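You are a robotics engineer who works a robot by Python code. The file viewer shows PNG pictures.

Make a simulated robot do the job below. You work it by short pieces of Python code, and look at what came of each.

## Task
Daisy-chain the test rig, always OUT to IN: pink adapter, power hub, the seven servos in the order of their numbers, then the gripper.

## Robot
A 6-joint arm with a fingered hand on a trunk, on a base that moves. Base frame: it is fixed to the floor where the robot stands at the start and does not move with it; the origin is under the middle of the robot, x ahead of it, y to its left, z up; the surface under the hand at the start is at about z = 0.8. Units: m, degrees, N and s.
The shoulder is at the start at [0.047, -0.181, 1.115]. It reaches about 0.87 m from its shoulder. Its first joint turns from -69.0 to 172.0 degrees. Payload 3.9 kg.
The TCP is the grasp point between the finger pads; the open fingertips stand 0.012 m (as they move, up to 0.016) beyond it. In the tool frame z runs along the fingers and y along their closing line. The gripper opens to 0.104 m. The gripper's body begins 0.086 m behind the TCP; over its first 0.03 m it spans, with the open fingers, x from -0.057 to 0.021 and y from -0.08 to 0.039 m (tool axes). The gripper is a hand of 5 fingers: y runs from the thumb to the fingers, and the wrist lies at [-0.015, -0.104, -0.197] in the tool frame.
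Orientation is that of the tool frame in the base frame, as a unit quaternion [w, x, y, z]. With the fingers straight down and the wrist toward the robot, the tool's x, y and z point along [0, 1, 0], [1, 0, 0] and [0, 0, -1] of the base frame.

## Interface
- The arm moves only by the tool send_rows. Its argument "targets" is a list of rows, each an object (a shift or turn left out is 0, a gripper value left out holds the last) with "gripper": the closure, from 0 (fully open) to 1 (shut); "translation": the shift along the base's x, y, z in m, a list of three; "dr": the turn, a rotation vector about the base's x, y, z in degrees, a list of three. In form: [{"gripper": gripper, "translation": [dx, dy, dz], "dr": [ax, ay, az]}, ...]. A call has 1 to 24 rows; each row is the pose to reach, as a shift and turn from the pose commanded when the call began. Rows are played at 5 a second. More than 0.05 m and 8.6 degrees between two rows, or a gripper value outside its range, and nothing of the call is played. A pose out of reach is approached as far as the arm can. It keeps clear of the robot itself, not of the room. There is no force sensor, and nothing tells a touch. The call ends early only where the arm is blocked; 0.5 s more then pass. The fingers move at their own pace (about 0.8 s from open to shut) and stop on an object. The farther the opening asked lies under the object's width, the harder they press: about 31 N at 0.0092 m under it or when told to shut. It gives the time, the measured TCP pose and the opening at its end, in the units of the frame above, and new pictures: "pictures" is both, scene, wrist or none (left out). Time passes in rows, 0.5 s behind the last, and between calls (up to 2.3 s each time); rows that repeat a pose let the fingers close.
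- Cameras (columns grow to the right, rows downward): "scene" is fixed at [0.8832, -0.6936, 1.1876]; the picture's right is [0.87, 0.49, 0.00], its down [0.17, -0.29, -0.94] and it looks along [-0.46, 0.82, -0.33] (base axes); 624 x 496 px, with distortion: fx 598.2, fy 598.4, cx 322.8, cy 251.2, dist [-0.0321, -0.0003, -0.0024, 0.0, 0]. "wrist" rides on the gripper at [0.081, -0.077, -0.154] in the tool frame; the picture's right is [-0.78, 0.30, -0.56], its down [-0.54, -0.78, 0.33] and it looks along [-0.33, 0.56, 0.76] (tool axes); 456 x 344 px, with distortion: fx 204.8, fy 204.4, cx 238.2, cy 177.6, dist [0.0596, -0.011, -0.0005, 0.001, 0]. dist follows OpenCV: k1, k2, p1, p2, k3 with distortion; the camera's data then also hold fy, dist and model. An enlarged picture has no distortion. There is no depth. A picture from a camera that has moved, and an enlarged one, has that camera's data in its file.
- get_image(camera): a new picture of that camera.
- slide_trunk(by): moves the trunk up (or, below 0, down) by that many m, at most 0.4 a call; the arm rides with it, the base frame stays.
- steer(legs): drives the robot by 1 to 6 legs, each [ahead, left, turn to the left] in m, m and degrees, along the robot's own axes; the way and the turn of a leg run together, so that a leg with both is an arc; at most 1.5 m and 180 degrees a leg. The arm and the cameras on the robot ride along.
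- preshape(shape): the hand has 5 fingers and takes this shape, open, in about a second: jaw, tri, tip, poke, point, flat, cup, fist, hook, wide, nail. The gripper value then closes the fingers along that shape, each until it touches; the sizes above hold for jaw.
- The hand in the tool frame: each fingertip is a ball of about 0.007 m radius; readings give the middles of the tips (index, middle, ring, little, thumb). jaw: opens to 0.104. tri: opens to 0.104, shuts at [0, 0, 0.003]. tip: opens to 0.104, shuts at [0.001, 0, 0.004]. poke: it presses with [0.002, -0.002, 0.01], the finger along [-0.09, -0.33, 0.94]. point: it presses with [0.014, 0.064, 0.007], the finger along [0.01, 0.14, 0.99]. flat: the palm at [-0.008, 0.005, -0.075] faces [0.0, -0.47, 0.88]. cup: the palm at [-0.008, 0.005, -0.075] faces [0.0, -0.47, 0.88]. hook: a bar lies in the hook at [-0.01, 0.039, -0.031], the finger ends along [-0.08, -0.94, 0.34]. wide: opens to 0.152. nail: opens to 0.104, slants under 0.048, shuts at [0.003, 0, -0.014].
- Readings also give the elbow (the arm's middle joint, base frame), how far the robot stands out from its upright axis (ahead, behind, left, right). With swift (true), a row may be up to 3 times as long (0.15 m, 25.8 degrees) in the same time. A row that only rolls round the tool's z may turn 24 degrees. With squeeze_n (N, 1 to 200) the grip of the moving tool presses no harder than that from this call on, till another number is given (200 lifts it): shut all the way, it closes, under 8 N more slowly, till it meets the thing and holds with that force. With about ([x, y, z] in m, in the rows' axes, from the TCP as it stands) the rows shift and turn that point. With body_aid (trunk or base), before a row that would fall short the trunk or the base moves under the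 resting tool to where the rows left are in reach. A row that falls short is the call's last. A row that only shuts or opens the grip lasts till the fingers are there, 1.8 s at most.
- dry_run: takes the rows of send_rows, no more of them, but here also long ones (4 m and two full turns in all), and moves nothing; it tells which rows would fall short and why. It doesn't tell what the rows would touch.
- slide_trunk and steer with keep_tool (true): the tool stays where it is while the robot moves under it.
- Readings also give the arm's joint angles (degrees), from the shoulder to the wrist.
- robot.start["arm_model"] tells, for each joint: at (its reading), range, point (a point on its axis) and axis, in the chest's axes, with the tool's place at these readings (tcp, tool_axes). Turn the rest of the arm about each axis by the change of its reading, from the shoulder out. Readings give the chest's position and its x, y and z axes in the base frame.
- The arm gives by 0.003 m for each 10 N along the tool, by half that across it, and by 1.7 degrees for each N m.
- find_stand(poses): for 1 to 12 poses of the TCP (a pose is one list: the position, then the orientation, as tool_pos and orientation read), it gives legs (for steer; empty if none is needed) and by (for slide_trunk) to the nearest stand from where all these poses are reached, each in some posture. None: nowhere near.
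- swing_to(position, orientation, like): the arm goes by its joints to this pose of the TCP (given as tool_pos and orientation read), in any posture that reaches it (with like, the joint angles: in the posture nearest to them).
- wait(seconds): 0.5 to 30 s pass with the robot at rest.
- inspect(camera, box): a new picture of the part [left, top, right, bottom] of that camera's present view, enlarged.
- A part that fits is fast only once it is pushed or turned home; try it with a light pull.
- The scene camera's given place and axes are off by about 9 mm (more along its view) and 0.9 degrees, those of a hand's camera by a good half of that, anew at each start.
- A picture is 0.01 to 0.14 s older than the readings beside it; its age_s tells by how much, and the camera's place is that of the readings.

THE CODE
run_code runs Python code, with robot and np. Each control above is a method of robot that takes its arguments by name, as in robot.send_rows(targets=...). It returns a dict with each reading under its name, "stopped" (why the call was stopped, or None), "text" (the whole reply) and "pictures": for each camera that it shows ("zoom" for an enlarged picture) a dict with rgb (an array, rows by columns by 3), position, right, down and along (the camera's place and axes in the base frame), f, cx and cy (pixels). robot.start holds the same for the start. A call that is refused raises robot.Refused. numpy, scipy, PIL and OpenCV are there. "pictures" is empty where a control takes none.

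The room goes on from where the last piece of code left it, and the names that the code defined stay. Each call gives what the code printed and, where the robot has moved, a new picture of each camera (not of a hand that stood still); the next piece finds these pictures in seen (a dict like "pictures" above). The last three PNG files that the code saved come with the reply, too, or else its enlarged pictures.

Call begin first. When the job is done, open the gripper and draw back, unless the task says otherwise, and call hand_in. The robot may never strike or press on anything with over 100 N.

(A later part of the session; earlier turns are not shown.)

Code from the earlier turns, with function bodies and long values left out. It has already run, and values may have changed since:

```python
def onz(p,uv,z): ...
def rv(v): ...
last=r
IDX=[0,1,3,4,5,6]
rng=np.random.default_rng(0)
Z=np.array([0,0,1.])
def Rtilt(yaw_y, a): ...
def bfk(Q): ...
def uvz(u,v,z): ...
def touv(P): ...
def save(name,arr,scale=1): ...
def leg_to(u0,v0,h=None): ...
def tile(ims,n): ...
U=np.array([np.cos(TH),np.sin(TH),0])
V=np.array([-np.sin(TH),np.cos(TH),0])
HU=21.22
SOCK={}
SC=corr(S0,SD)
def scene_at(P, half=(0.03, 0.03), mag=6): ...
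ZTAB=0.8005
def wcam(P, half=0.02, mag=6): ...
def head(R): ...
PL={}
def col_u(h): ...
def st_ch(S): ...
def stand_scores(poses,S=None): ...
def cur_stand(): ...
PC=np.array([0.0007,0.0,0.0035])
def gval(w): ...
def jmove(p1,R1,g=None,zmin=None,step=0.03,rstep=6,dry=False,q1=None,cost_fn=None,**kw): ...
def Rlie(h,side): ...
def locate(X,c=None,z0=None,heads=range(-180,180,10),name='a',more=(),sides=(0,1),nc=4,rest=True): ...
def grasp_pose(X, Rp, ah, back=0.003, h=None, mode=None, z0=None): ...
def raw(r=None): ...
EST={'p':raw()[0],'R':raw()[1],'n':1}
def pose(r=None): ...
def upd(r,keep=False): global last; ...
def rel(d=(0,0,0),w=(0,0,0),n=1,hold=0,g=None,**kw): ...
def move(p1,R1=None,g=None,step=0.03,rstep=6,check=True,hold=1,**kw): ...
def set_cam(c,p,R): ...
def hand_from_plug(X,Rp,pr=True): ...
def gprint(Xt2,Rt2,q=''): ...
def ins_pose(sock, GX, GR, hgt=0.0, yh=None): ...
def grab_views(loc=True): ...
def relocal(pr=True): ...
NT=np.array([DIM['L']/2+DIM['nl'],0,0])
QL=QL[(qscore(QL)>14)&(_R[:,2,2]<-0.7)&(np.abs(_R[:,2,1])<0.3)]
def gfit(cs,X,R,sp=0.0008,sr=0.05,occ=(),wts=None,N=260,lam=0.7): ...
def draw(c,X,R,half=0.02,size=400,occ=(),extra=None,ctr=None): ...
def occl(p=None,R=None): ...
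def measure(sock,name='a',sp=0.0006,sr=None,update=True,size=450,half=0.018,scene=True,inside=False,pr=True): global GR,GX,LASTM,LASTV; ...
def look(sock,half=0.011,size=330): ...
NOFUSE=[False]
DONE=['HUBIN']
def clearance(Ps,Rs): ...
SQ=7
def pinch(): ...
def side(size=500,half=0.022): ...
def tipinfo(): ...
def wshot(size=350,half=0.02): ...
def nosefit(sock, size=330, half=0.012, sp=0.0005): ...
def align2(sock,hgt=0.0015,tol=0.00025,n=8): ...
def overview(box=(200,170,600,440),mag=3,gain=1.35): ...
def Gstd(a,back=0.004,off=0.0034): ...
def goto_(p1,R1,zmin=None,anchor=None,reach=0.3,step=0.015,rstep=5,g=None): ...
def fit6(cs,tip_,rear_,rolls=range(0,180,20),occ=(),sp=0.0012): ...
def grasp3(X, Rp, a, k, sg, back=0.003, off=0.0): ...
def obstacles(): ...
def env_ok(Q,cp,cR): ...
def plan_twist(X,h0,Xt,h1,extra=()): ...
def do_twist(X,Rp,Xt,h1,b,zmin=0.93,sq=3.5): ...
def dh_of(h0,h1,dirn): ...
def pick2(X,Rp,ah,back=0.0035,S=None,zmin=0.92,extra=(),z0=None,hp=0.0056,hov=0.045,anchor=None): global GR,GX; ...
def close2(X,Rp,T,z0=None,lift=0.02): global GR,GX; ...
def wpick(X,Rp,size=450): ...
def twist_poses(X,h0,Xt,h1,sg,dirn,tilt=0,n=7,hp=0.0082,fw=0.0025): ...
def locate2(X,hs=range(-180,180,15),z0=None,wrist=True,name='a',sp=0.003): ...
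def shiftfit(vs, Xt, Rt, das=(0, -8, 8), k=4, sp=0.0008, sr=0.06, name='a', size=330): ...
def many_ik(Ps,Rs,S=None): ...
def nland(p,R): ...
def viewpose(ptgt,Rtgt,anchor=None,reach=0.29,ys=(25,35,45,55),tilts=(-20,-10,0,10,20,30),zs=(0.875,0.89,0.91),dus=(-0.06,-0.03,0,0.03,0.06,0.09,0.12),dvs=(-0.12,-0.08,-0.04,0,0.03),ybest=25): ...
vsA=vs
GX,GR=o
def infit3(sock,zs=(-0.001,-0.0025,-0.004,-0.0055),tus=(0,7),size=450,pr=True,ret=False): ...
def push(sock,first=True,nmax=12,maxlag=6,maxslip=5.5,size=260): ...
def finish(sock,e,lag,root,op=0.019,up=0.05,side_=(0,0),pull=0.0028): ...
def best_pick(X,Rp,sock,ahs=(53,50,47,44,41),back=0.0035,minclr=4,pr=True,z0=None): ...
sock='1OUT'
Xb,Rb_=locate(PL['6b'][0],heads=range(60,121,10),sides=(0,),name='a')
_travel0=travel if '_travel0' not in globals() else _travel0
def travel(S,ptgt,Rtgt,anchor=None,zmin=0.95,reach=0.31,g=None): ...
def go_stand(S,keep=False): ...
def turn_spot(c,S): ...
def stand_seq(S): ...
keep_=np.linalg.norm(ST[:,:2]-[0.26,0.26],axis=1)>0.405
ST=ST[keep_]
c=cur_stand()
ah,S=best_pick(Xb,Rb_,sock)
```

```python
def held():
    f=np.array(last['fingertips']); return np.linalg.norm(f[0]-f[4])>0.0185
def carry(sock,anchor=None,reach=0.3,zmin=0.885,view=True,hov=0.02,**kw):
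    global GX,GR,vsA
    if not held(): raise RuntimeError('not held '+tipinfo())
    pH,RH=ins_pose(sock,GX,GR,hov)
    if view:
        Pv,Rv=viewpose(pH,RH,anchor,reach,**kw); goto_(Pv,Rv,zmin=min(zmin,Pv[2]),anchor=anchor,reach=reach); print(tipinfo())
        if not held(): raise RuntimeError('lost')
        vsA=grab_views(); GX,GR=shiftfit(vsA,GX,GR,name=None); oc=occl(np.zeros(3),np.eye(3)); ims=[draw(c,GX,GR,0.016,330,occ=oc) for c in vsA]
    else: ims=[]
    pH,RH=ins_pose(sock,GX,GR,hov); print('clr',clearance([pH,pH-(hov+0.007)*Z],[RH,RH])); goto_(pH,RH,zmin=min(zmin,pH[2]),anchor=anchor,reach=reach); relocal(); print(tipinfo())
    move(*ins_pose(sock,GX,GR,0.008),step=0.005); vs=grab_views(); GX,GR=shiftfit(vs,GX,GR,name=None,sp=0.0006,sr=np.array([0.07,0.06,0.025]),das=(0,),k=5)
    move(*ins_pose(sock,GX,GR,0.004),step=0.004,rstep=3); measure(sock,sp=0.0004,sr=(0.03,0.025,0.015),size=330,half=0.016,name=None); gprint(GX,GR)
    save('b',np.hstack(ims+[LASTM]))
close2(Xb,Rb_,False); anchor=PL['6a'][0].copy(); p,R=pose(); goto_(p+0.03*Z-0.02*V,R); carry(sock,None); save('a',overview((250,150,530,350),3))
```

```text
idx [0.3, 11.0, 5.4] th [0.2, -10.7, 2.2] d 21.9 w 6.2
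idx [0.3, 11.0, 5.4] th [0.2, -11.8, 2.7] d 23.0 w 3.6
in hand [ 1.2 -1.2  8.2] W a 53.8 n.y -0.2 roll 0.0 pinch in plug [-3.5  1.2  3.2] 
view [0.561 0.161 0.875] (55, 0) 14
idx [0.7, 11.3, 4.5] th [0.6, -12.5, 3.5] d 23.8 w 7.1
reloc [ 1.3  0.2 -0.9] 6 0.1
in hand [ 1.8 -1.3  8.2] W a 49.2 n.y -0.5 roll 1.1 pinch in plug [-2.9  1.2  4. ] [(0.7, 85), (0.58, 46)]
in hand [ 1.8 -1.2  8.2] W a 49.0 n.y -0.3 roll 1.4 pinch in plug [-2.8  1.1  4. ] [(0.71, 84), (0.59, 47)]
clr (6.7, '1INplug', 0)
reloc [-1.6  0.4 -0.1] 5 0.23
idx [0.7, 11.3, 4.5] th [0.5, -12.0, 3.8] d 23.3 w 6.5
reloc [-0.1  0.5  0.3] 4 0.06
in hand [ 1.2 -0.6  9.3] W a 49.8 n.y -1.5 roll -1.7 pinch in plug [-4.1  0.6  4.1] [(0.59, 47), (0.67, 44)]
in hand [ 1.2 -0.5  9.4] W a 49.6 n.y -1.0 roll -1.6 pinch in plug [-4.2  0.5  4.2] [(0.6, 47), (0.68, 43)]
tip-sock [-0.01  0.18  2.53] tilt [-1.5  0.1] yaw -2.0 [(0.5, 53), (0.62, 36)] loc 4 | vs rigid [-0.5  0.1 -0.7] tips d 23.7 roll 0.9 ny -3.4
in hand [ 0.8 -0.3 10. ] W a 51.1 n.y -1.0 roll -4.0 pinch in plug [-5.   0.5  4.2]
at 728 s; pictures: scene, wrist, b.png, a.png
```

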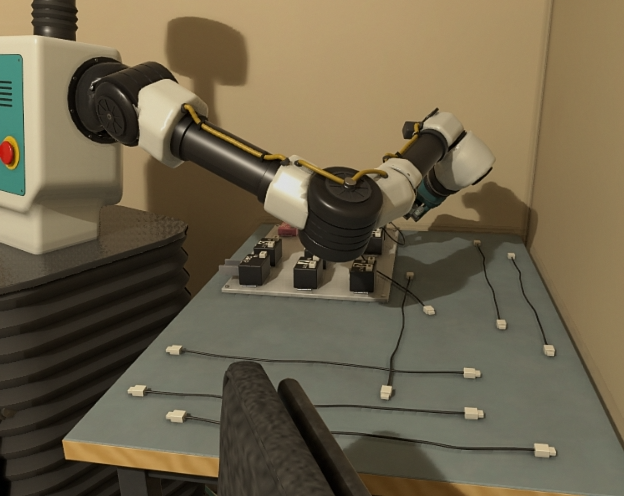

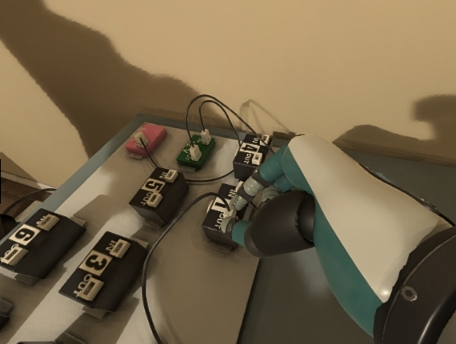

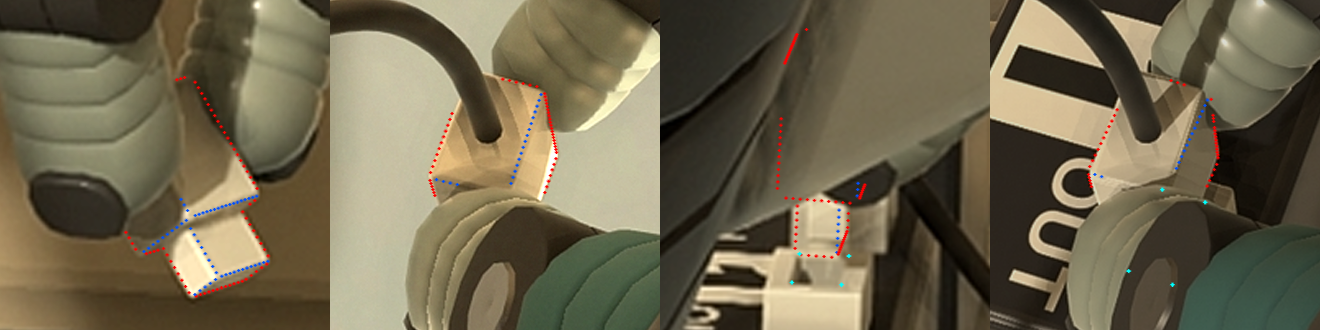

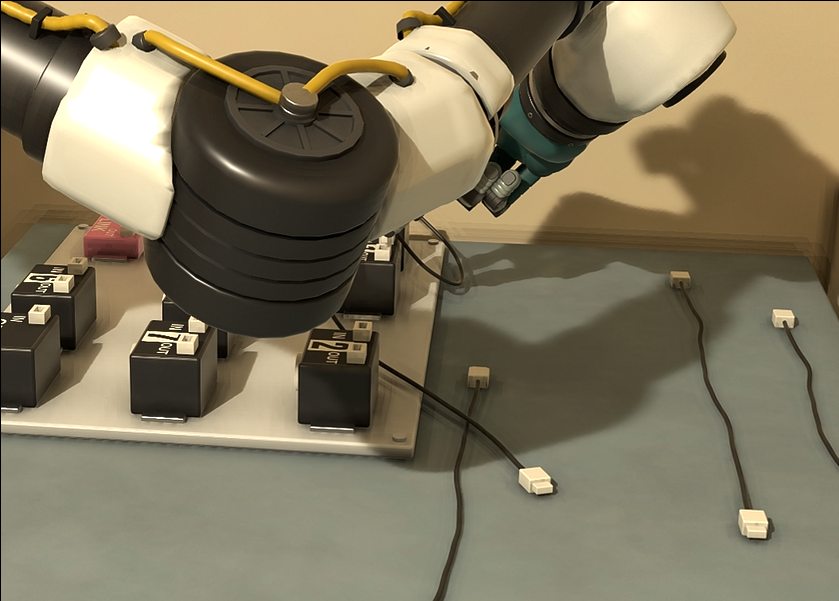

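```python
def los(Q,S,X):
    # free margin (m) of the scene camera's line of sight to X past the arm
    cp,cR=st_ch(np.atleast_2d(S)); p,R,pts,_=bfk(np.atleast_2d(Q)); W=np.einsum('nij,nkj->nki',cR,pts)+cp[:,None]; o=SC['position']; d=X-o; L=np.linalg.norm(d); d/=L; m=np.full(len(W),9.)
    for i,j,r in ((1,2,0.06),(2,2,0.095),(2,3,0.07),(3,4,0.055)):
        for a in np.linspace(0,1,5):
            P=W[:,i]*(1-a)+W[:,j]*a-o; t=np.clip(P@d,0,L); m=np.minimum(m,np.linalg.norm(P-t[:,None]*d,axis=1)-r)
    return m
def plan_stand(poses,top=3,good=18,pr=True,vis=()):
    S=np.vstack([cur_stand(),ST]); sc,Qs=stand_scores(poses,S); d=S-cur_stand()
    for k in vis: sc=np.where(los(Qs[k],S,poses[k][0]-0.012*Z)<0.005,np.minimum(sc,3),sc)
    cost=np.linalg.norm(d[:,:2],axis=1)*20+np.abs(d[:,2])*0.08+np.abs(d[:,3])*10+2*(np.abs(d).sum(1)>0)-np.minimum(sc,good); o=np.argsort(cost)[:top]
    if pr:
        print('feasible',(sc>4).sum(),'current',round(sc[0]))
        for i in o: print('  ',S[i].round(3),round(sc[i]),[q[IDX].round().astype(int).tolist() for q in Qs[[0,-1] if len(poses)>1 else [0],i]])
    return S[o[0]],sc[o[0]],Qs[:,o[0]]
print(los(np.array(last['joint angles']),cur_stand(),SOCK[sock]))
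for dz in (0.05,0.1,0.15,0.2):
    S_=np.r_[cur_stand()[:3],dz]; sc,Qs=stand_scores([ins_pose(sock,GX,GR,0.0)],S_[None]); print(dz,sc,los(Qs[0],S_,SOCK[sock]))
rel(0.012*Z,n=2,hold=1); go_stand(np.r_[cur_stand()[:3],0.13],keep=True); relocal(); print(tipinfo())
move(*ins_pose(sock,GX,GR,0.008),step=0.005); vs=grab_views(); GX,GR=shiftfit(vsA+vs,GX,GR,name='a',sp=0.0007,sr=0.04,das=(0,),k=5)
```

```text
[-0.0358]
0.05 [27.392] [-0.0117]
0.1 [26.4748] [0.015]
0.15 [26.0049] [0.0438]
0.2 [26.7137] [0.0812]
stand [-0.014 -0.121 85.     0.13 ]
reloc [-0.   0.8 -0.8] 5 0.09
idx [0.7, 11.3, 4.5] th [1.6, -12.3, 2.9] d 23.7 w 6.5
reloc [0.3 0.3 0.8] 6 0.13
in hand [ 1.7 -1.1  8.3] W a 49.2 n.y -0.6 roll -0.1 pinch in plug [-3.   1.1  3.9] [(0.68, 90), (0.59, 43), (0.49, 41), (0.6, 43)]
in hand [ 1.7 -1.1  8.4] W a 48.8 n.y 0.1 roll 2.0 pinch in plug [-3.1  0.9  4. ] [(0.7, 89), (0.59, 41), (0.53, 43), (0.6, 41)]
at 732 s; pictures: scene, wrist, a.png
```

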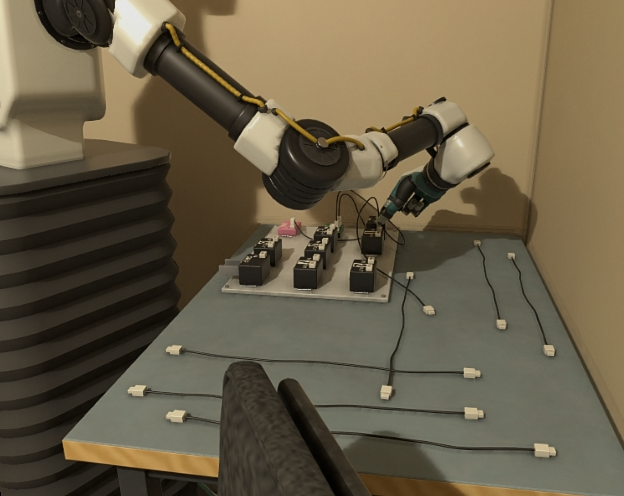

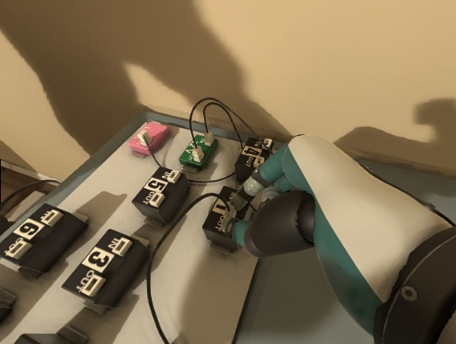

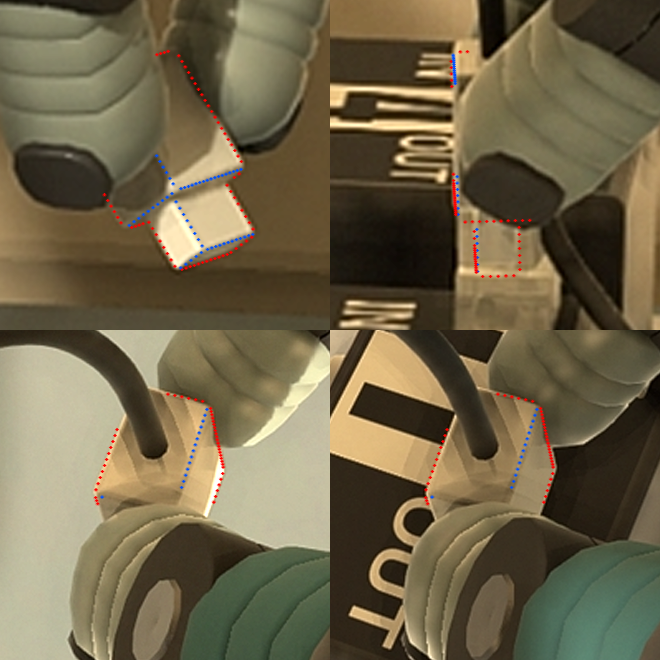

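```python
align2(sock,0.002); print(nosefit(sock)[:3]); e,lag,home=push(sock)
```

```text
[-0.02 -0.33  1.45] 7; [ 0.14 -0.2   1.51] 7; 
(np.float64(-0.28566604159527004), np.float64(-0.0981913516317853), [(0.58, 40)])
rigid [-0.4 -0.1  0.8] lag [-0.5 -0.1  1.3] d 22.8 | fit [-0.3  0.3 -0.2] tilt [-0. -0.] yaw -1 [0.59, 0.66]
rigid [-0.4  0.2 -1.5] lag [-0.7  0.2  0.5] d 22.8 | fit [-0.1  0.  -0.5] tilt [-1. -1.] yaw 0 [0.52, 0.64]
rigid [ 0.5  0.3 -2.2] lag [-0.   0.4  1.3] d 22.9 | fit [-0.3  0.5 -2.6] tilt [-3.  1.] yaw -2 [0.63, 0.58]
rigid [-0.5  0.5 -3.1] lag [-0.7  0.8  1.9] d 22.9 | fit [-0.3  0.4 -3.7] tilt [ 1. -0.] yaw -1 [0.6, 0.54]
rigid [-0.2  0.2 -4.1] lag [-0.7  0.8  2.4] d 22.9 | fit [-0.1  0.4 -4.4] tilt [ 0. -0.] yaw -1 [0.55, 0.59]
rigid [ 1.   0.2 -5.2] lag [0.3 0.9 2.8] d 22.9 | fit [-0.6  0.4 -3.2] tilt [-9. -1.] yaw -1 [0.58, 0.71]
rigid [ 0.3  0.6 -6.2] lag [0.3 1.4 3.2] d 22.9 | fit [-0.2  0.3 -3.6] tilt [-6. -2.] yaw 0 [0.58, 0.67]
rigid [-0.2  0.2 -7.9] lag [-0.1  1.4  3.1] d 22.9 | fit [-0.4  0.2 -6. ] tilt [-4. -1.] yaw 0 [0.7, 0.67]
rigid [-0.1  0.4 -9.2] lag [-0.   1.7  3.2] d 21.8 | fit [-0.6 -0.5 -5.9] tilt [-6. -2.] yaw 1 [0.79, 0.68]
home 2
at 741 s; pictures: scene, wrist, a.png
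```

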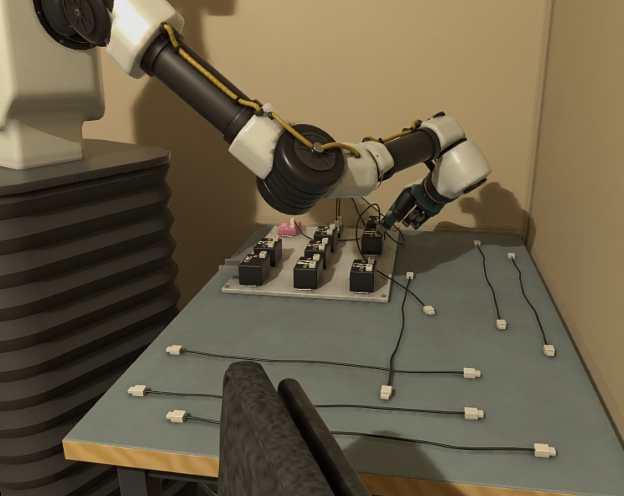

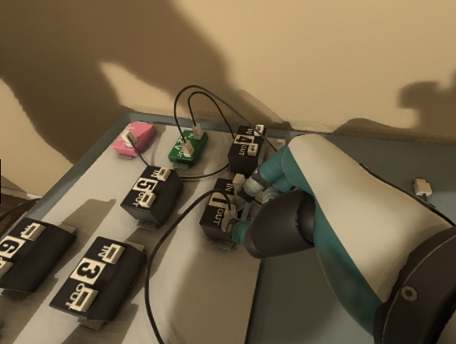

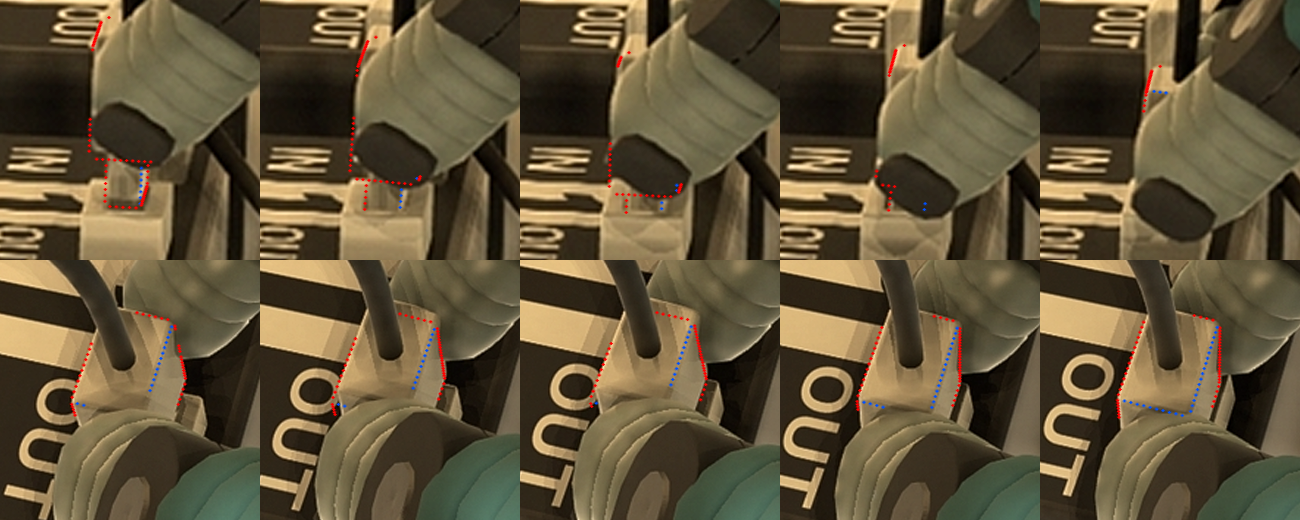

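```python
finish(sock,e,lag,True,up=0.04,side_=(0.02,0)); save('a',overview((250,150,530,350),3)); print(DONE)
```

```text
rigid [-0.9  0.1 -5.4] lag [-0.9  0.2 -0.2] d 22.9 | fit [ 0. -0. -6.] tilt [2. 0.] yaw 1 [0.76, 0.66]
1OUT tip [-0.12  0.03 -5.71] tilt [-0.1 -0.6] [(0.68, 79), (0.67, 83)]
['HUBIN', 'LINKOUT', 'HUBOUT', '1IN', '1OUT']
at 749 s; pictures: scene, wrist, b.png, a.png
```

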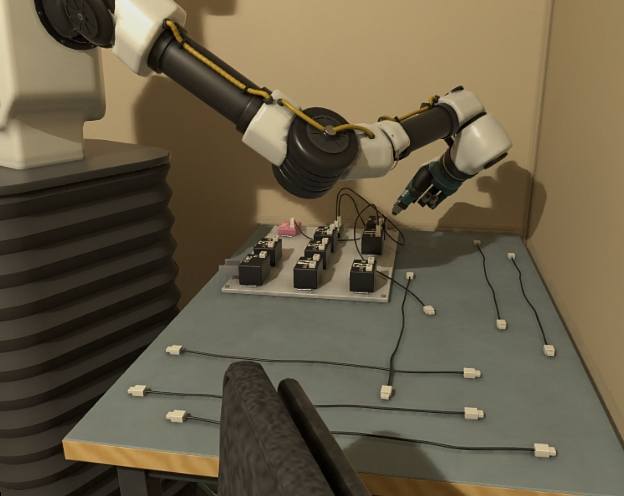

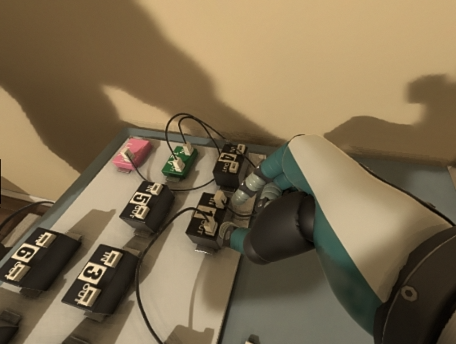

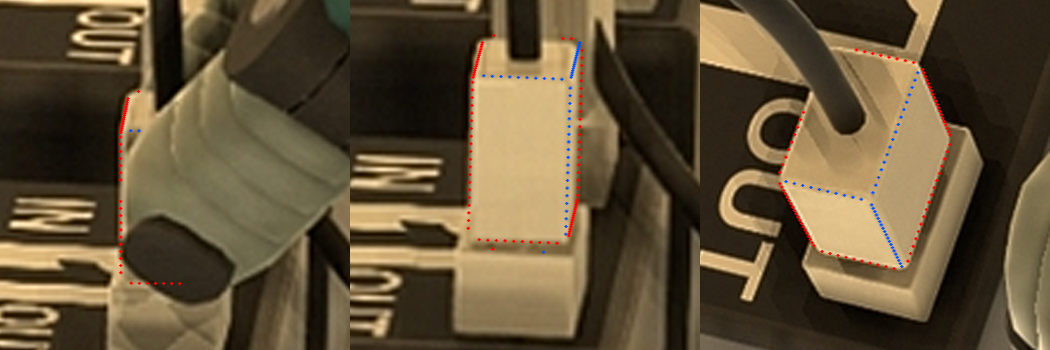

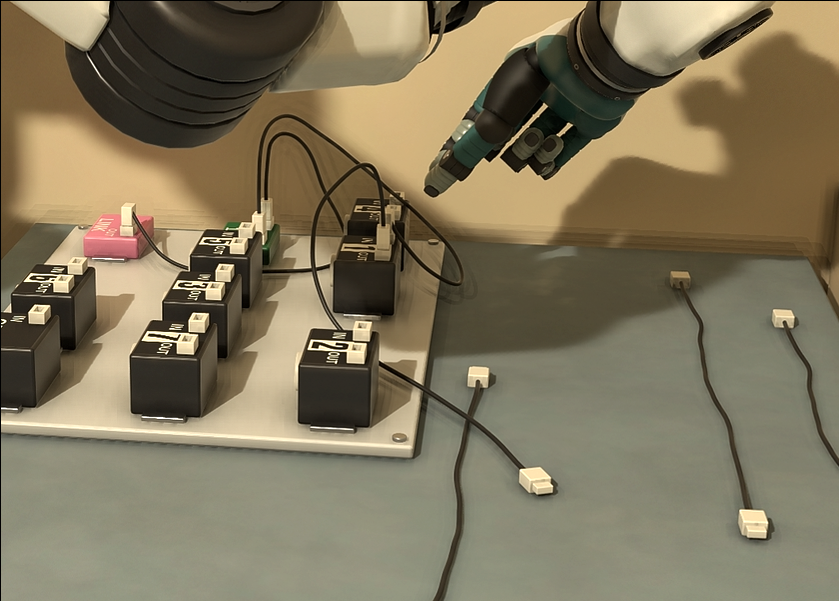

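```python
def best_pick(X,Rp,sock,ahs=(53,50,47,44,41),back=0.0035,minclr=4,pr=True,z0=None):
    z0=ZTAB if z0 is None else z0
    for ah in ahs:
        pk,Rk=grasp_pose(X,Rp,ah,back,h=0.0074,z0=z0); cl=clearance([pk],[Rk])
        if cl[0]<minclr: print(ah,'clr',cl); continue
        P=[(pk,Rk),(pk+0.045*Z,Rk)]+([ins_pose(sock,*Gstd(ah-2),-0.006),ins_pose(sock,*Gstd(ah-2),0.03)] if sock else [])
        S,sc,Qs=plan_stand(P,1,good=18,pr=False,vis=(2,) if sock else ()); print(ah,cl,S.round(3),round(sc),Qs[:,IDX].round().astype(int).tolist()[::2])
        if sc>8: return ah,S
    return None,None
sock='2IN'; Xb,Rb_=locate(onz(SC,[(429,310)],ZTAB+0.005)[0],heads=range(-110,-20,10),sides=(0,),name='a'); ah,S=best_pick(Xb,Rb_,sock); ah2,S2=best_pick(Xb,Rb_,None)
```

```text
plug [ 0.593  -0.1151  0.8046] head -67.1 up [ 0.01 -0.02  1.  ] score 1.15 iou 0.92 next [(1.11, 0, -67), (1.1, 0, -67), (1.08, 0, -67)]
53 clr (3.7, '2OUT', 9)
50 (7.7, '2OUT', 9) [-0.015 -0.123 85.     0.2  ] 24 [[-7, 21, 79, -40, -75, 38], [0, 54, 70, 111, -79, -40]]
53 clr (3.7, '2OUT', 9)
50 (7.7, '2OUT', 9) [-0.014 -0.121 85.     0.13 ] 22 [[-10, 26, 96, -33, -86, 31]]
at 749 s; pictures: a.png
```

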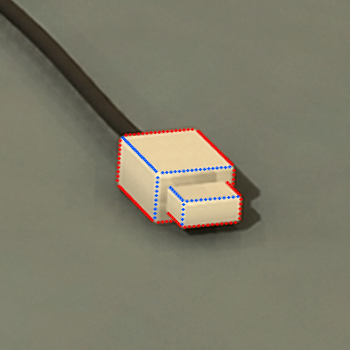

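```python
def pad_ok(X,Rp):
    p,R=pose(); c=(p+R@PC-X)@Rp*1000; c[2]*=np.sign(Rp[2,2]); print('PC in plug',c.round(1)); return c[2]<3.9 and -5.5<c[0]<-1.5 and abs(c[1])<3
im,T=pick2(Xb,Rb_,ah,0.0035,S=S,zmin=0.93); ims=[wpick(Xb,Rb_,350),side(350,0.03)]
if pad_ok(Xb,Rb_): close2(Xb,Rb_,False); ims.append(wshot(350))
save('a',np.hstack(ims))
```

```text
clr (8.3, '2OUT', 9)
ride [0.57 0.09 0.97] -> [0.57 0.09 1.05]
stand [-0.014 -0.121 85.     0.2  ]
hand corr [1.4 1.4 0. ] [(11, 68)]
hand corr [0.4 0.2 0.8] [(0, 62)]
hand corr [-0.1 -0.1  0. ] [(0, 61)]
final off [-0.4 -0.2  1. ]
pads in plug [[-3.2, 17.0, 3.3], [-4.1, -19.1, 3.0]]
PC in plug [-3.5  0.5  2.5]
idx [0.5, 9.8, 4.0] th [-0.3, -12.1, 3.2] d 21.9 w 3.2
idx [0.5, 9.8, 4.0] th [-0.3, -13.5, 2.2] d 23.4 w 5.2
in hand [ 1.  -1.2  8.3] W a 49.7 n.y 0.0 roll 0.0 pinch in plug [-3.5  1.2  3.3]
at 763 s; pictures: scene, wrist, a.png
```

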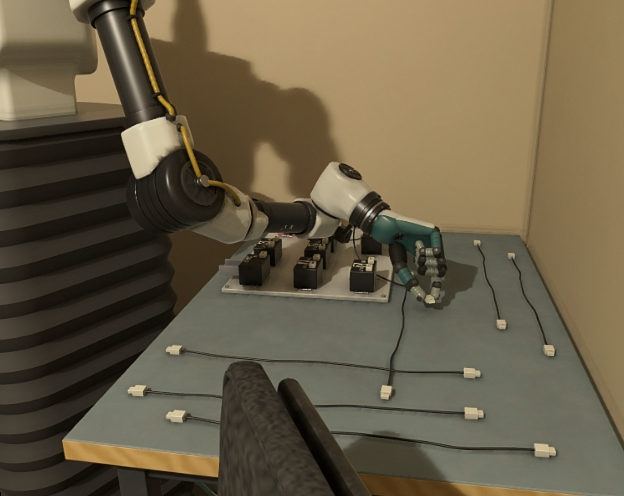

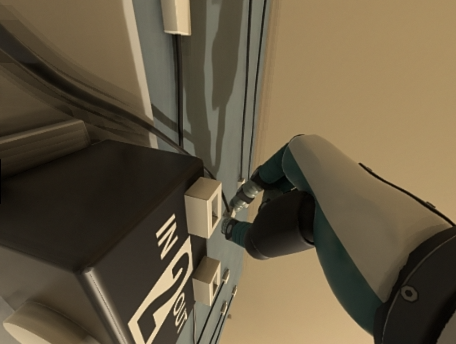

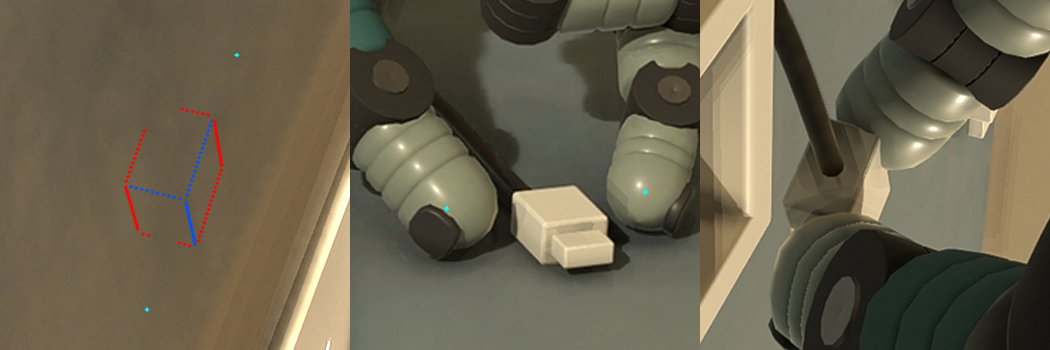

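```python
anchor=SOCK['1OUT']+0.03*Z
p,R=pose(); goto_(p+0.035*Z,R); goto_(uvz(0.69,-0.06,0.87),Rtilt(HU+40,25),zmin=0.86); print(tipinfo()); im0=overview((250,150,530,350),2)
carry(sock,anchor,0.3,zmin=0.875); save('a',np.hstack([im0,overview((250,150,530,350),2)]))
```

```text
idx [0.5, 9.8, 4.0] th [-0.3, -13.5, 2.2] d 23.4 w 5.2
view [ 0.501 -0.021  0.89 ] (25, 20) 22
idx [0.5, 9.8, 4.0] th [-0.3, -13.5, 2.2] d 23.4 w 5.2
reloc [ 1.8 -1.2  0.4] 7 0.14
in hand [ 1.5 -1.7  9.2] W a 49.7 n.y -0.7 roll -2.7 pinch in plug [-3.9  1.9  4.2] [(0.75, 96), (0.62, 45)]
in hand [ 1.5 -1.7  9.2] W a 49.6 n.y -0.6 roll -2.7 pinch in plug [-3.9  1.9  4.2] [(0.75, 96), (0.62, 45)]
clr (16.7, '2OUT', 4)
reloc [-1.2  2.   0.3] 10 0.21
idx [0.5, 9.8, 4.0] th [1.2, -12.6, 3.0] d 22.4 w 5.5
reloc [-0.6 -1.1  0.3] 8 0.17
in hand [ 2.2 -1.7  9.4] W a 46.7 n.y 0.6 roll -6.5 pinch in plug [-3.3  2.3  4.9] [(0.81, 60), (0.64, 41)]
in hand [ 2.2 -1.6  9.4] W a 46.7 n.y 0.8 roll -6.6 pinch in plug [-3.2  2.3  4.9] [(0.81, 59), (0.63, 41)]
tip-sock [0.38 0.49 3.29] tilt [0.4 0.5] yaw -1.1 [(0.72, 61), (0.62, 45)] loc 7 | vs rigid [0. 0. 0.] tips d 22.4 roll 0.5 ny -3.9
in hand [ 2.2 -1.7  9.4] W a 46.5 n.y 1.2 roll -7.7 pinch in plug [-3.2  2.5  4.9]
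at 777 s; pictures: scene, wrist, b.png, a.png
```

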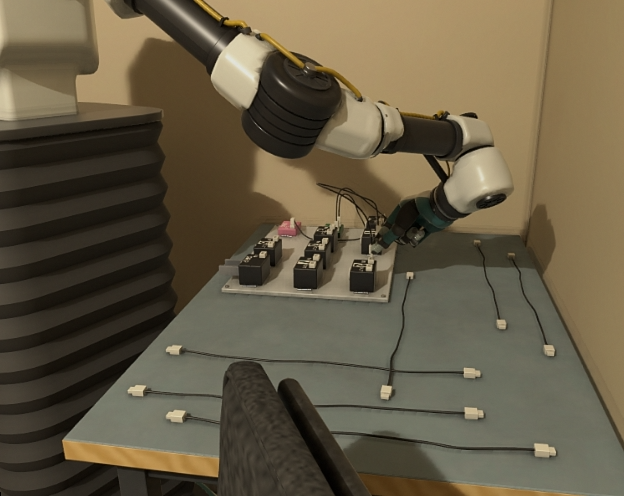

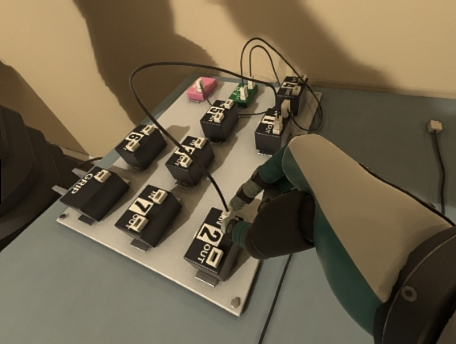

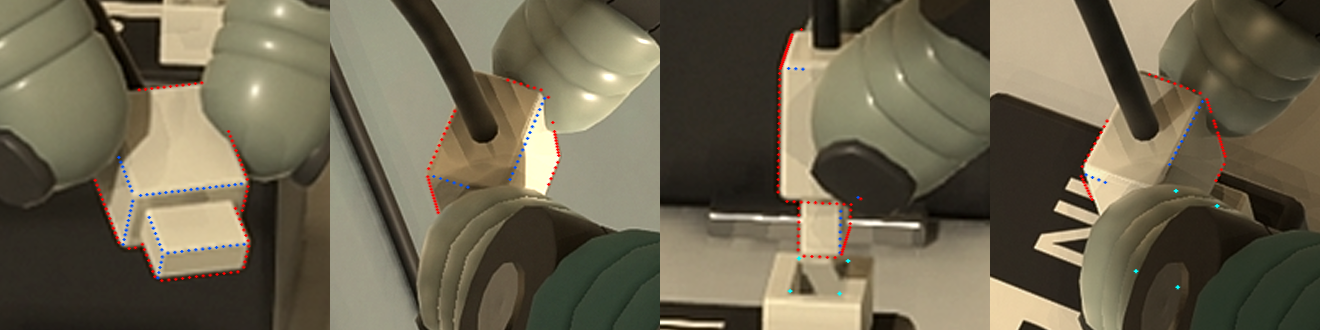

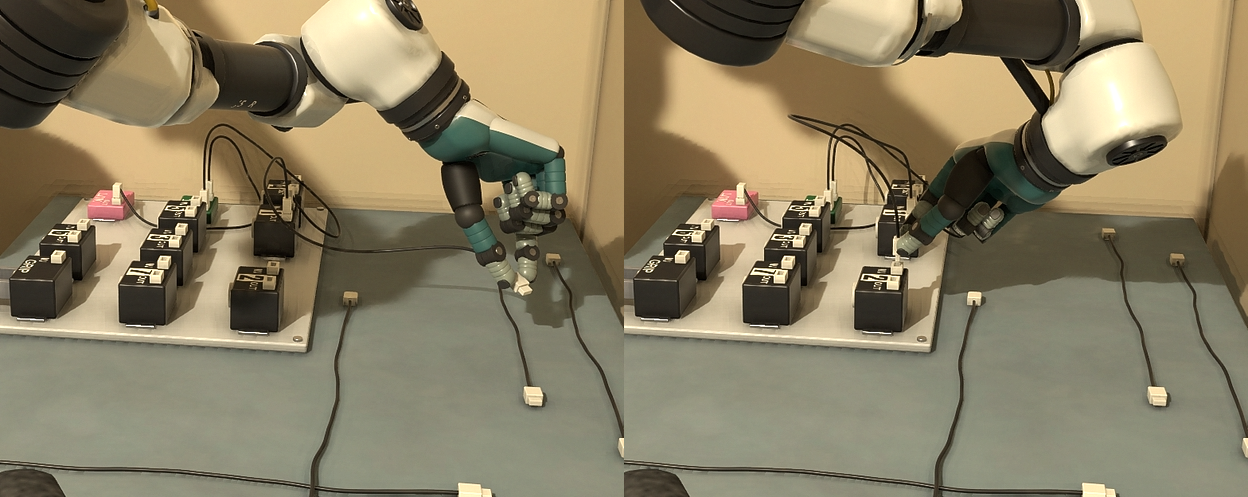

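```python
align2(sock,0.002); print(nosefit(sock)[:3]); e,lag,home=push(sock)
if home: finish(sock,e,lag,True,up=0.04,side_=(0.025,0)); save('c',overview((250,130,500,320),3)); print(DONE)
```

```text
[-0.59  0.25  2.51] 7; [ 0.8  -0.49  1.88] 7; [-0.02  0.15  1.1 ] 7; 
(np.float64(0.19239071317640535), np.float64(0.23562262656283517), [(0.71, 62)])
rigid [-0.5 -0.1  0.5] lag [-0.5 -0.2  1. ] d 21.2 | fit [ 0.1 -0.4  1. ] tilt [ 1. -0.] yaw -0 [0.73, 0.63]
rigid [ 0.4  0.3 -1. ] lag [0.1 0.2 1. ] d 21.2 | fit [ 0.  -0.3  0.1] tilt [-2. -1.] yaw 0 [0.72, 0.64]
rigid [-0.2  0.1 -2.3] lag [-0.2  0.2  1.2] d 13.4 | fit [ 0.3  0.2 -1.1] tilt [1. 0.] yaw -1 [0.35, 0.42]
home 0
at 782 s; pictures: scene, wrist, a.png
```

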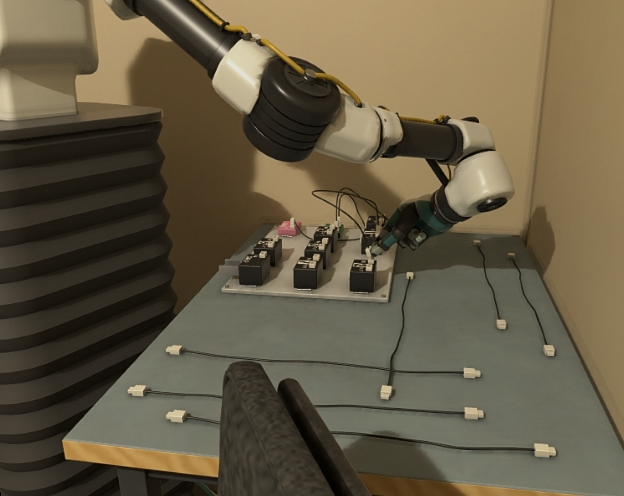

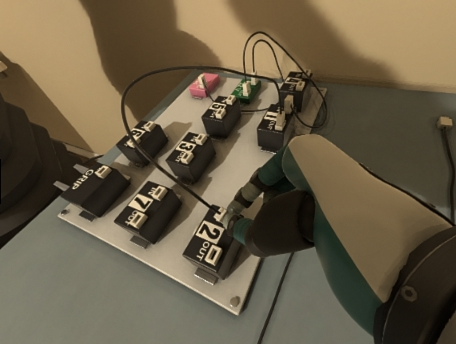

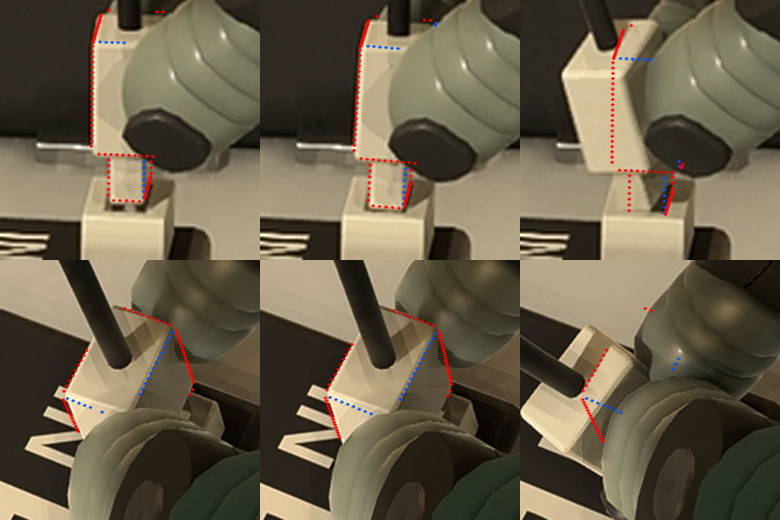

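```python
rel(g=gval(0.022),hold=1); NOFUSE[0]=False; EST.update(p=raw()[0],R=raw()[1],n=1); p,R=pose(); move(p+0.008*U+0.004*Z,R,step=0.005); relocal()
def standfit(sock,tus=(-25,-15,-5),zs=(-0.001,-0.0025),size=450):
    p,R=pose(); R0=np.stack([-Z,V,np.cross(-Z,V)],1); c=SOCK[sock]+Z*0.008; w=set_cam(wcam([c],0.025),p,R); s=scene_at([c],(0.025,0.025))
    oc=occl(p,R)+[(SOCK[sock]-0.005*Z-0.007*V,SOCK[sock]-0.005*Z+0.003*V,0.005)]; out=[]
    for z in zs:
        for tu in tus:
            for yaw in (-8,0,8):
                R1=rv(np.radians(tu*V))@rv(np.radians(yaw*Z))@R0; X1=SOCK[sock]+z*Z-R1@NT; X,Rp,q=gfit([s,w],X1,R1,0.0008,0.07,oc,N=130); out.append((sum((a-0.3)*b for a,b in q),X,Rp,q))
    out.sort(key=lambda x:-x[0]); sc,X,Rp,q=out[0]; wd=touv(Rp[:,1]); wd*=np.sign(wd[1])
    print('tip',(touv(X+Rp@NT-SOCK[sock])*1000).round(1),'tilt',np.degrees(touv(Rp[:,0])[:2]).round(1),'yaw %.1f'%np.degrees(-wd[0]),q)
    save('a',tile([draw(s,X,Rp,0.02,size,occ=oc,ctr=c),draw(w,X,Rp,0.02,size,occ=oc,ctr=c)],2)); return X,Rp
Xl,Rl=standfit(sock)
```

```text
reloc [-1.   0.2  0.5] 9 0.1
tip [-0.3 -2.9 -5.9] tilt [ 6.5 -0.7] yaw 2.1 [(0.38, 85), (0.48, 79)]
at 785 s; pictures: scene, wrist, a.png
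```

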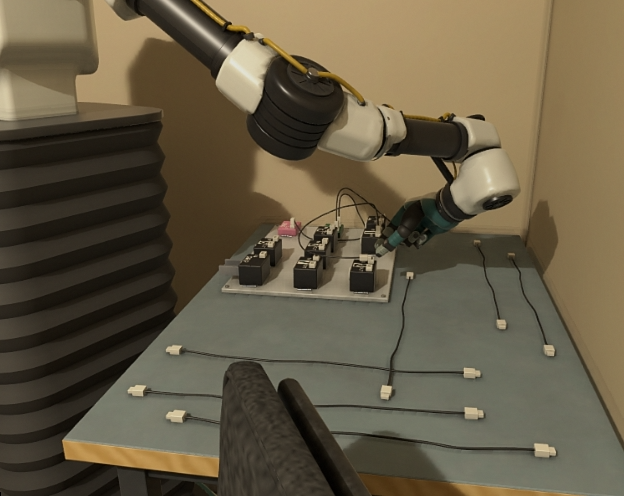

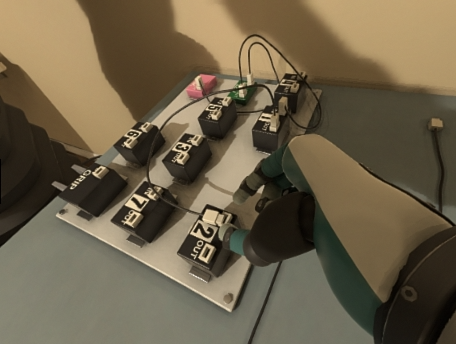

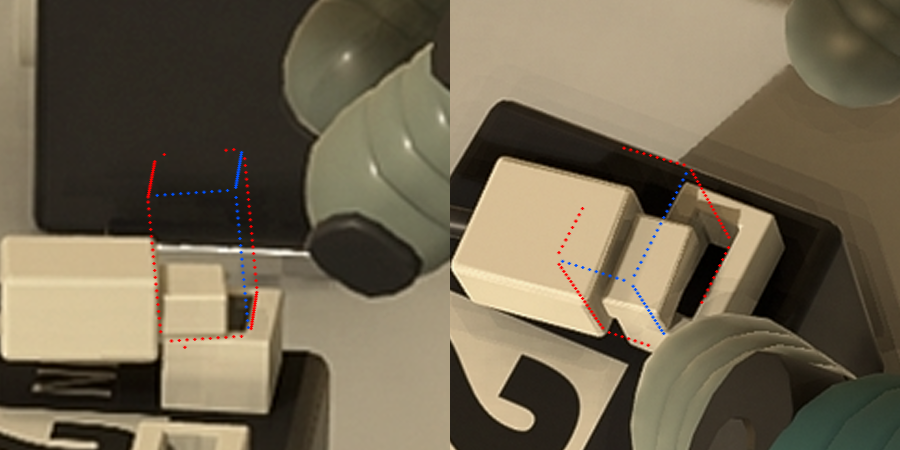

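```python
p,R=pose(); move(p+0.012*Z+0.01*U,R,step=0.008); relocal(); X0=SOCK[sock]+uvz(-0.012,0,0.002); p,R=pose(); w=set_cam(wcam([X0],0.025),p,R); s=scene_at([X0],(0.03,0.025))
def freefit(cs,X0,R0,sp=0.002,sr=0.1,k=6,occ=()):
    out=[]
    for i in range(k):
        X,R,q=gfit(cs,X0+(rng.normal(0,sp*0.6,3) if i else 0),R0@rv(rng.normal(0,sr*0.6,3)) if i else R0,sp*0.7,sr*0.8,occ,N=160); out.append((sum((a-0.3)*b for a,b in q),X,R,q))
    out.sort(key=lambda x:-x[0]); X,R,q=gfit(cs,out[0][1],out[0][2],0.0004,0.03,occ); print('plug',touv(X),'head %.1f'%head(R),'elev',np.degrees(np.arcsin(R[2])).round(1),q)
    save('a',tile([draw(c,X,R,0.02,400,occ=occ) for c in cs],len(cs))); return X,R
Xl,Rl=freefit([s,w],X0,Rlie(0,0),occ=occl())
def best_grasp3(X,Rp,sock,As=(75,70,65,60,55,50),k=1,sgs=(1,-1),back=0.0035,off=0.0,minclr=1):
    for a_ in As:
        for sg in sgs:
            pk,Rk=grasp3(X,Rp,a_,k,sg,back,off); cl=clearance([pk],[Rk])
            if cl[0]<minclr: print(a_,sg,cl); continue
            P=[(pk,Rk),(pk+0.03*Z,Rk)]+([ins_pose(sock,*Gstd(a_,back,off),-0.006),ins_pose(sock,*Gstd(a_,back,off),0.03)] if sock else [])
            S,sc,Qs=plan_stand(P,1,good=16,pr=False,vis=(2,) if sock else ()); print(a_,sg,cl,S.round(3),round(sc),Qs[:,IDX].round().astype(int).tolist()[::2])
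            if sc>8: return a_,sg,S
    return None,None,None
a_,sg,S=best_grasp3(Xl,Rl,sock,sgs=(1,))
```

```text
reloc [ 0.1  0.  -0.4] 8 0.13
plug [ 0.4821 -0.0262  0.8532] head 5.8 elev [ 0.2 -2.2 87.8] [(0.69, 112), (0.74, 133)]
75 1 (-3.2, 'table', 31)
70 1 (5.7, '2', 0) [-0.045 -0.265 95.     0.2  ] 16 [[-21, 20, 90, -75, -28, 25], [-4, 56, 84, 91, -56, -27]]
at 785 s; pictures: scene, wrist, a.png
```

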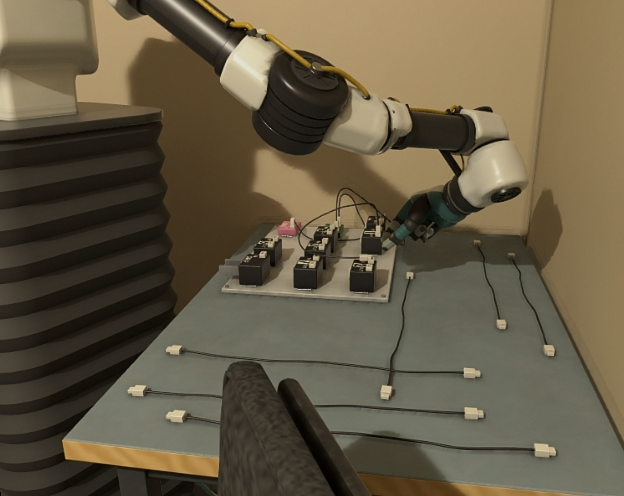

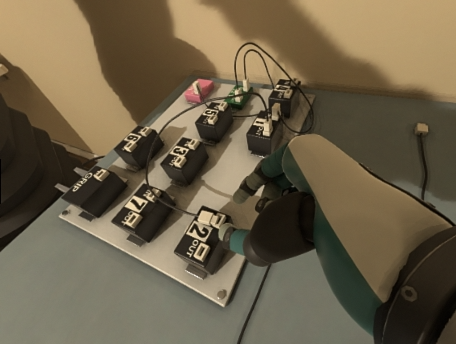

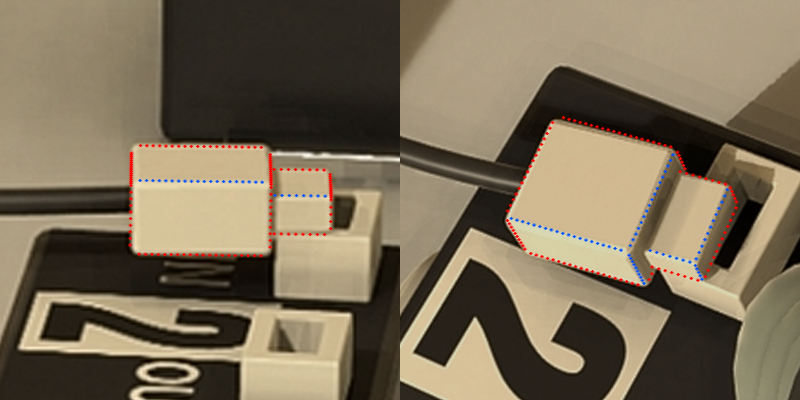

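```python
def pick3(X,Rp,a_,sg,S,k=1,back=0.0035,off=0.0,zmin=0.94,hov=0.04,appr=None):
    global GX,GR
    pk,Rk=grasp3(X,Rp,a_,k,sg,back,off); g=gval(0.021 if k==1 else 0.018); ap=Z if appr is None else appr
    travel(S,pk+hov*ap,Rk,g=g); jmove(pk+hov*ap,Rk,g=g,zmin=zmin); relocal(); move(pk+0.012*ap,Rk,step=0.01); hand_from_plug(X,Rp); move(pk+0.003*ap,Rk,step=0.004); hand_from_plug(X,Rp); move(pk-0.0004*Z,Rk,step=0.004); q=hand_from_plug(X,Rp)
    d=pk-pose()[0]
    if q>0.55 and 0.001<np.linalg.norm(d)<0.005: rel(d,n=1,hold=1); q=hand_from_plug(X,Rp)
    p,R=pose(); GX,GR=R.T@(X-p),R.T@Rp; gprint(GX,GR); save('a',np.hstack([wpick(X,Rp,400),side(400,0.03)])); return q
def close3(lift=0.02):
    rel(g=1.0,squeeze_n=SQ); rel(hold=3); print(tipinfo()); rel(lift*Z,n=4,hold=1); print(tipinfo()); GX[1]=-0.0013
a_,sg,S=best_grasp3(Xl,Rl,sock,As=(55,),sgs=(1,)); q=pick3(Xl,Rl,a_,sg,S,off=0.0005)
```

```text
55 1 (9.0, '2', 0) [-0.08  -0.218 85.     0.2  ] 13 [[-16, 19, 99, -19, -28, -25], [32, 40, 43, 83, -87, -47]]
ride [0.5  0.07 0.95] -> [ 0.44 -0.03  0.95]
stand [-0.081 -0.221 85.2    0.198]
reloc [1.1 1.3 0.1] 12 0.17
hand corr [-0.2  0.6  0. ] [(72, 74)]
hand corr [ 0.1  0.  -0.1] [(65, 73)]
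hand corr [-0.3  0.6  0.4] [(68, 70)]
in hand [-0.9 -1.4  6.9] W a 54.9 n.y -0.1 roll 0.1 pinch in plug [-3.7  1.4  0.6] 
pads in plug [[-2.5, 19.9, 0.6], [-4.6, -17.7, 2.1]]
at 796 s; pictures: scene, wrist, a.png
```

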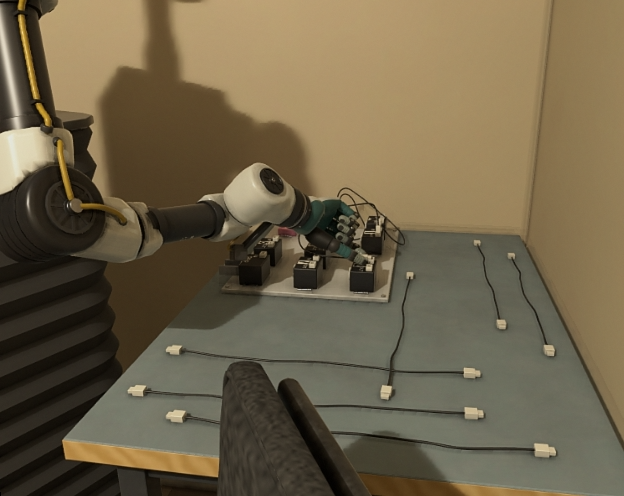

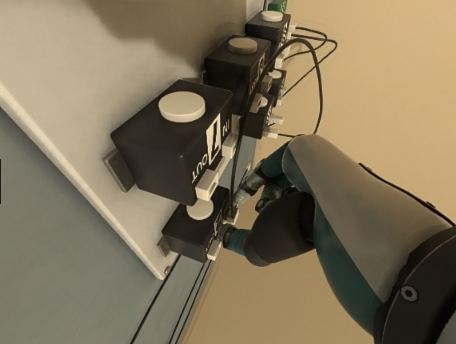

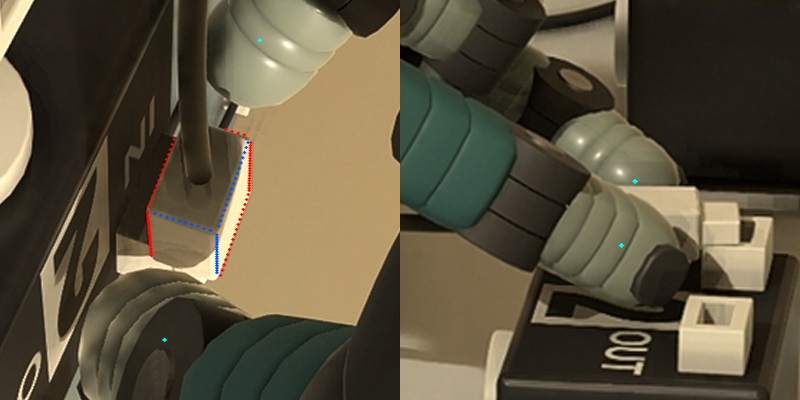

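```python
close3(); carry(sock,anchor,0.3,zmin=0.875); save('a',overview((250,150,530,350),2))
```

```text
idx [0.8, 9.2, 3.8] th [0.1, -13.0, 2.1] d 22.3 w 8.5
idx [2.5, 8.7, 4.7] th [0.4, -13.9, 1.0] d 23.0 w 8.5
view [ 0.498 -0.021  0.89 ] (25, 10) 32
idx [2.5, 8.7, 4.7] th [0.4, -13.9, 1.0] d 23.0 w 8.5
reloc [ 1.  -0.6  0.5] 7 0.13
in hand [-1.  -2.5  6.4] W a 54.2 n.y 1.0 roll 1.0 pinch in plug [-3.3  2.6  0.4] [(0.77, 107), (0.7, 38)]
in hand [-1.  -2.5  6.4] W a 54.2 n.y 1.0 roll 1.0 pinch in plug [-3.3  2.6  0.4] [(0.77, 107), (0.7, 38)]
clr (15.4, '2OUT', 4)
reloc [-0.1 -0.   0.1] 14 0.09
idx [2.5, 8.7, 4.7] th [0.4, -13.9, 1.0] d 23.0 w 8.5
reloc [-0.3  0.2 -0.2] 14 0.17
in hand [-1.  -3.   6.2] W a 53.2 n.y 3.5 roll 1.2 pinch in plug [-3.   3.2  0.3] [(0.68, 40), (0.63, 35)]
in hand [-1.  -2.8  6.3] W a 53.2 n.y 5.9 roll 1.1 pinch in plug [-2.9  3.2  0.4] [(0.69, 38), (0.64, 36)]
tip-sock [-0.09  0.69  4.37] tilt [-0.3  0.1] yaw 0.1 [(0.72, 41), (0.7, 36)] loc 13 | vs rigid [0.  0.1 0.3] tips d 23.0 roll 9.8 ny -10.2
in hand [-0.9 -2.9  6. ] W a 53.5 n.y 6.0 roll 1.4 pinch in plug [-2.7  3.2  0.3]
at 810 s; pictures: scene, wrist, b.png, a.png
```

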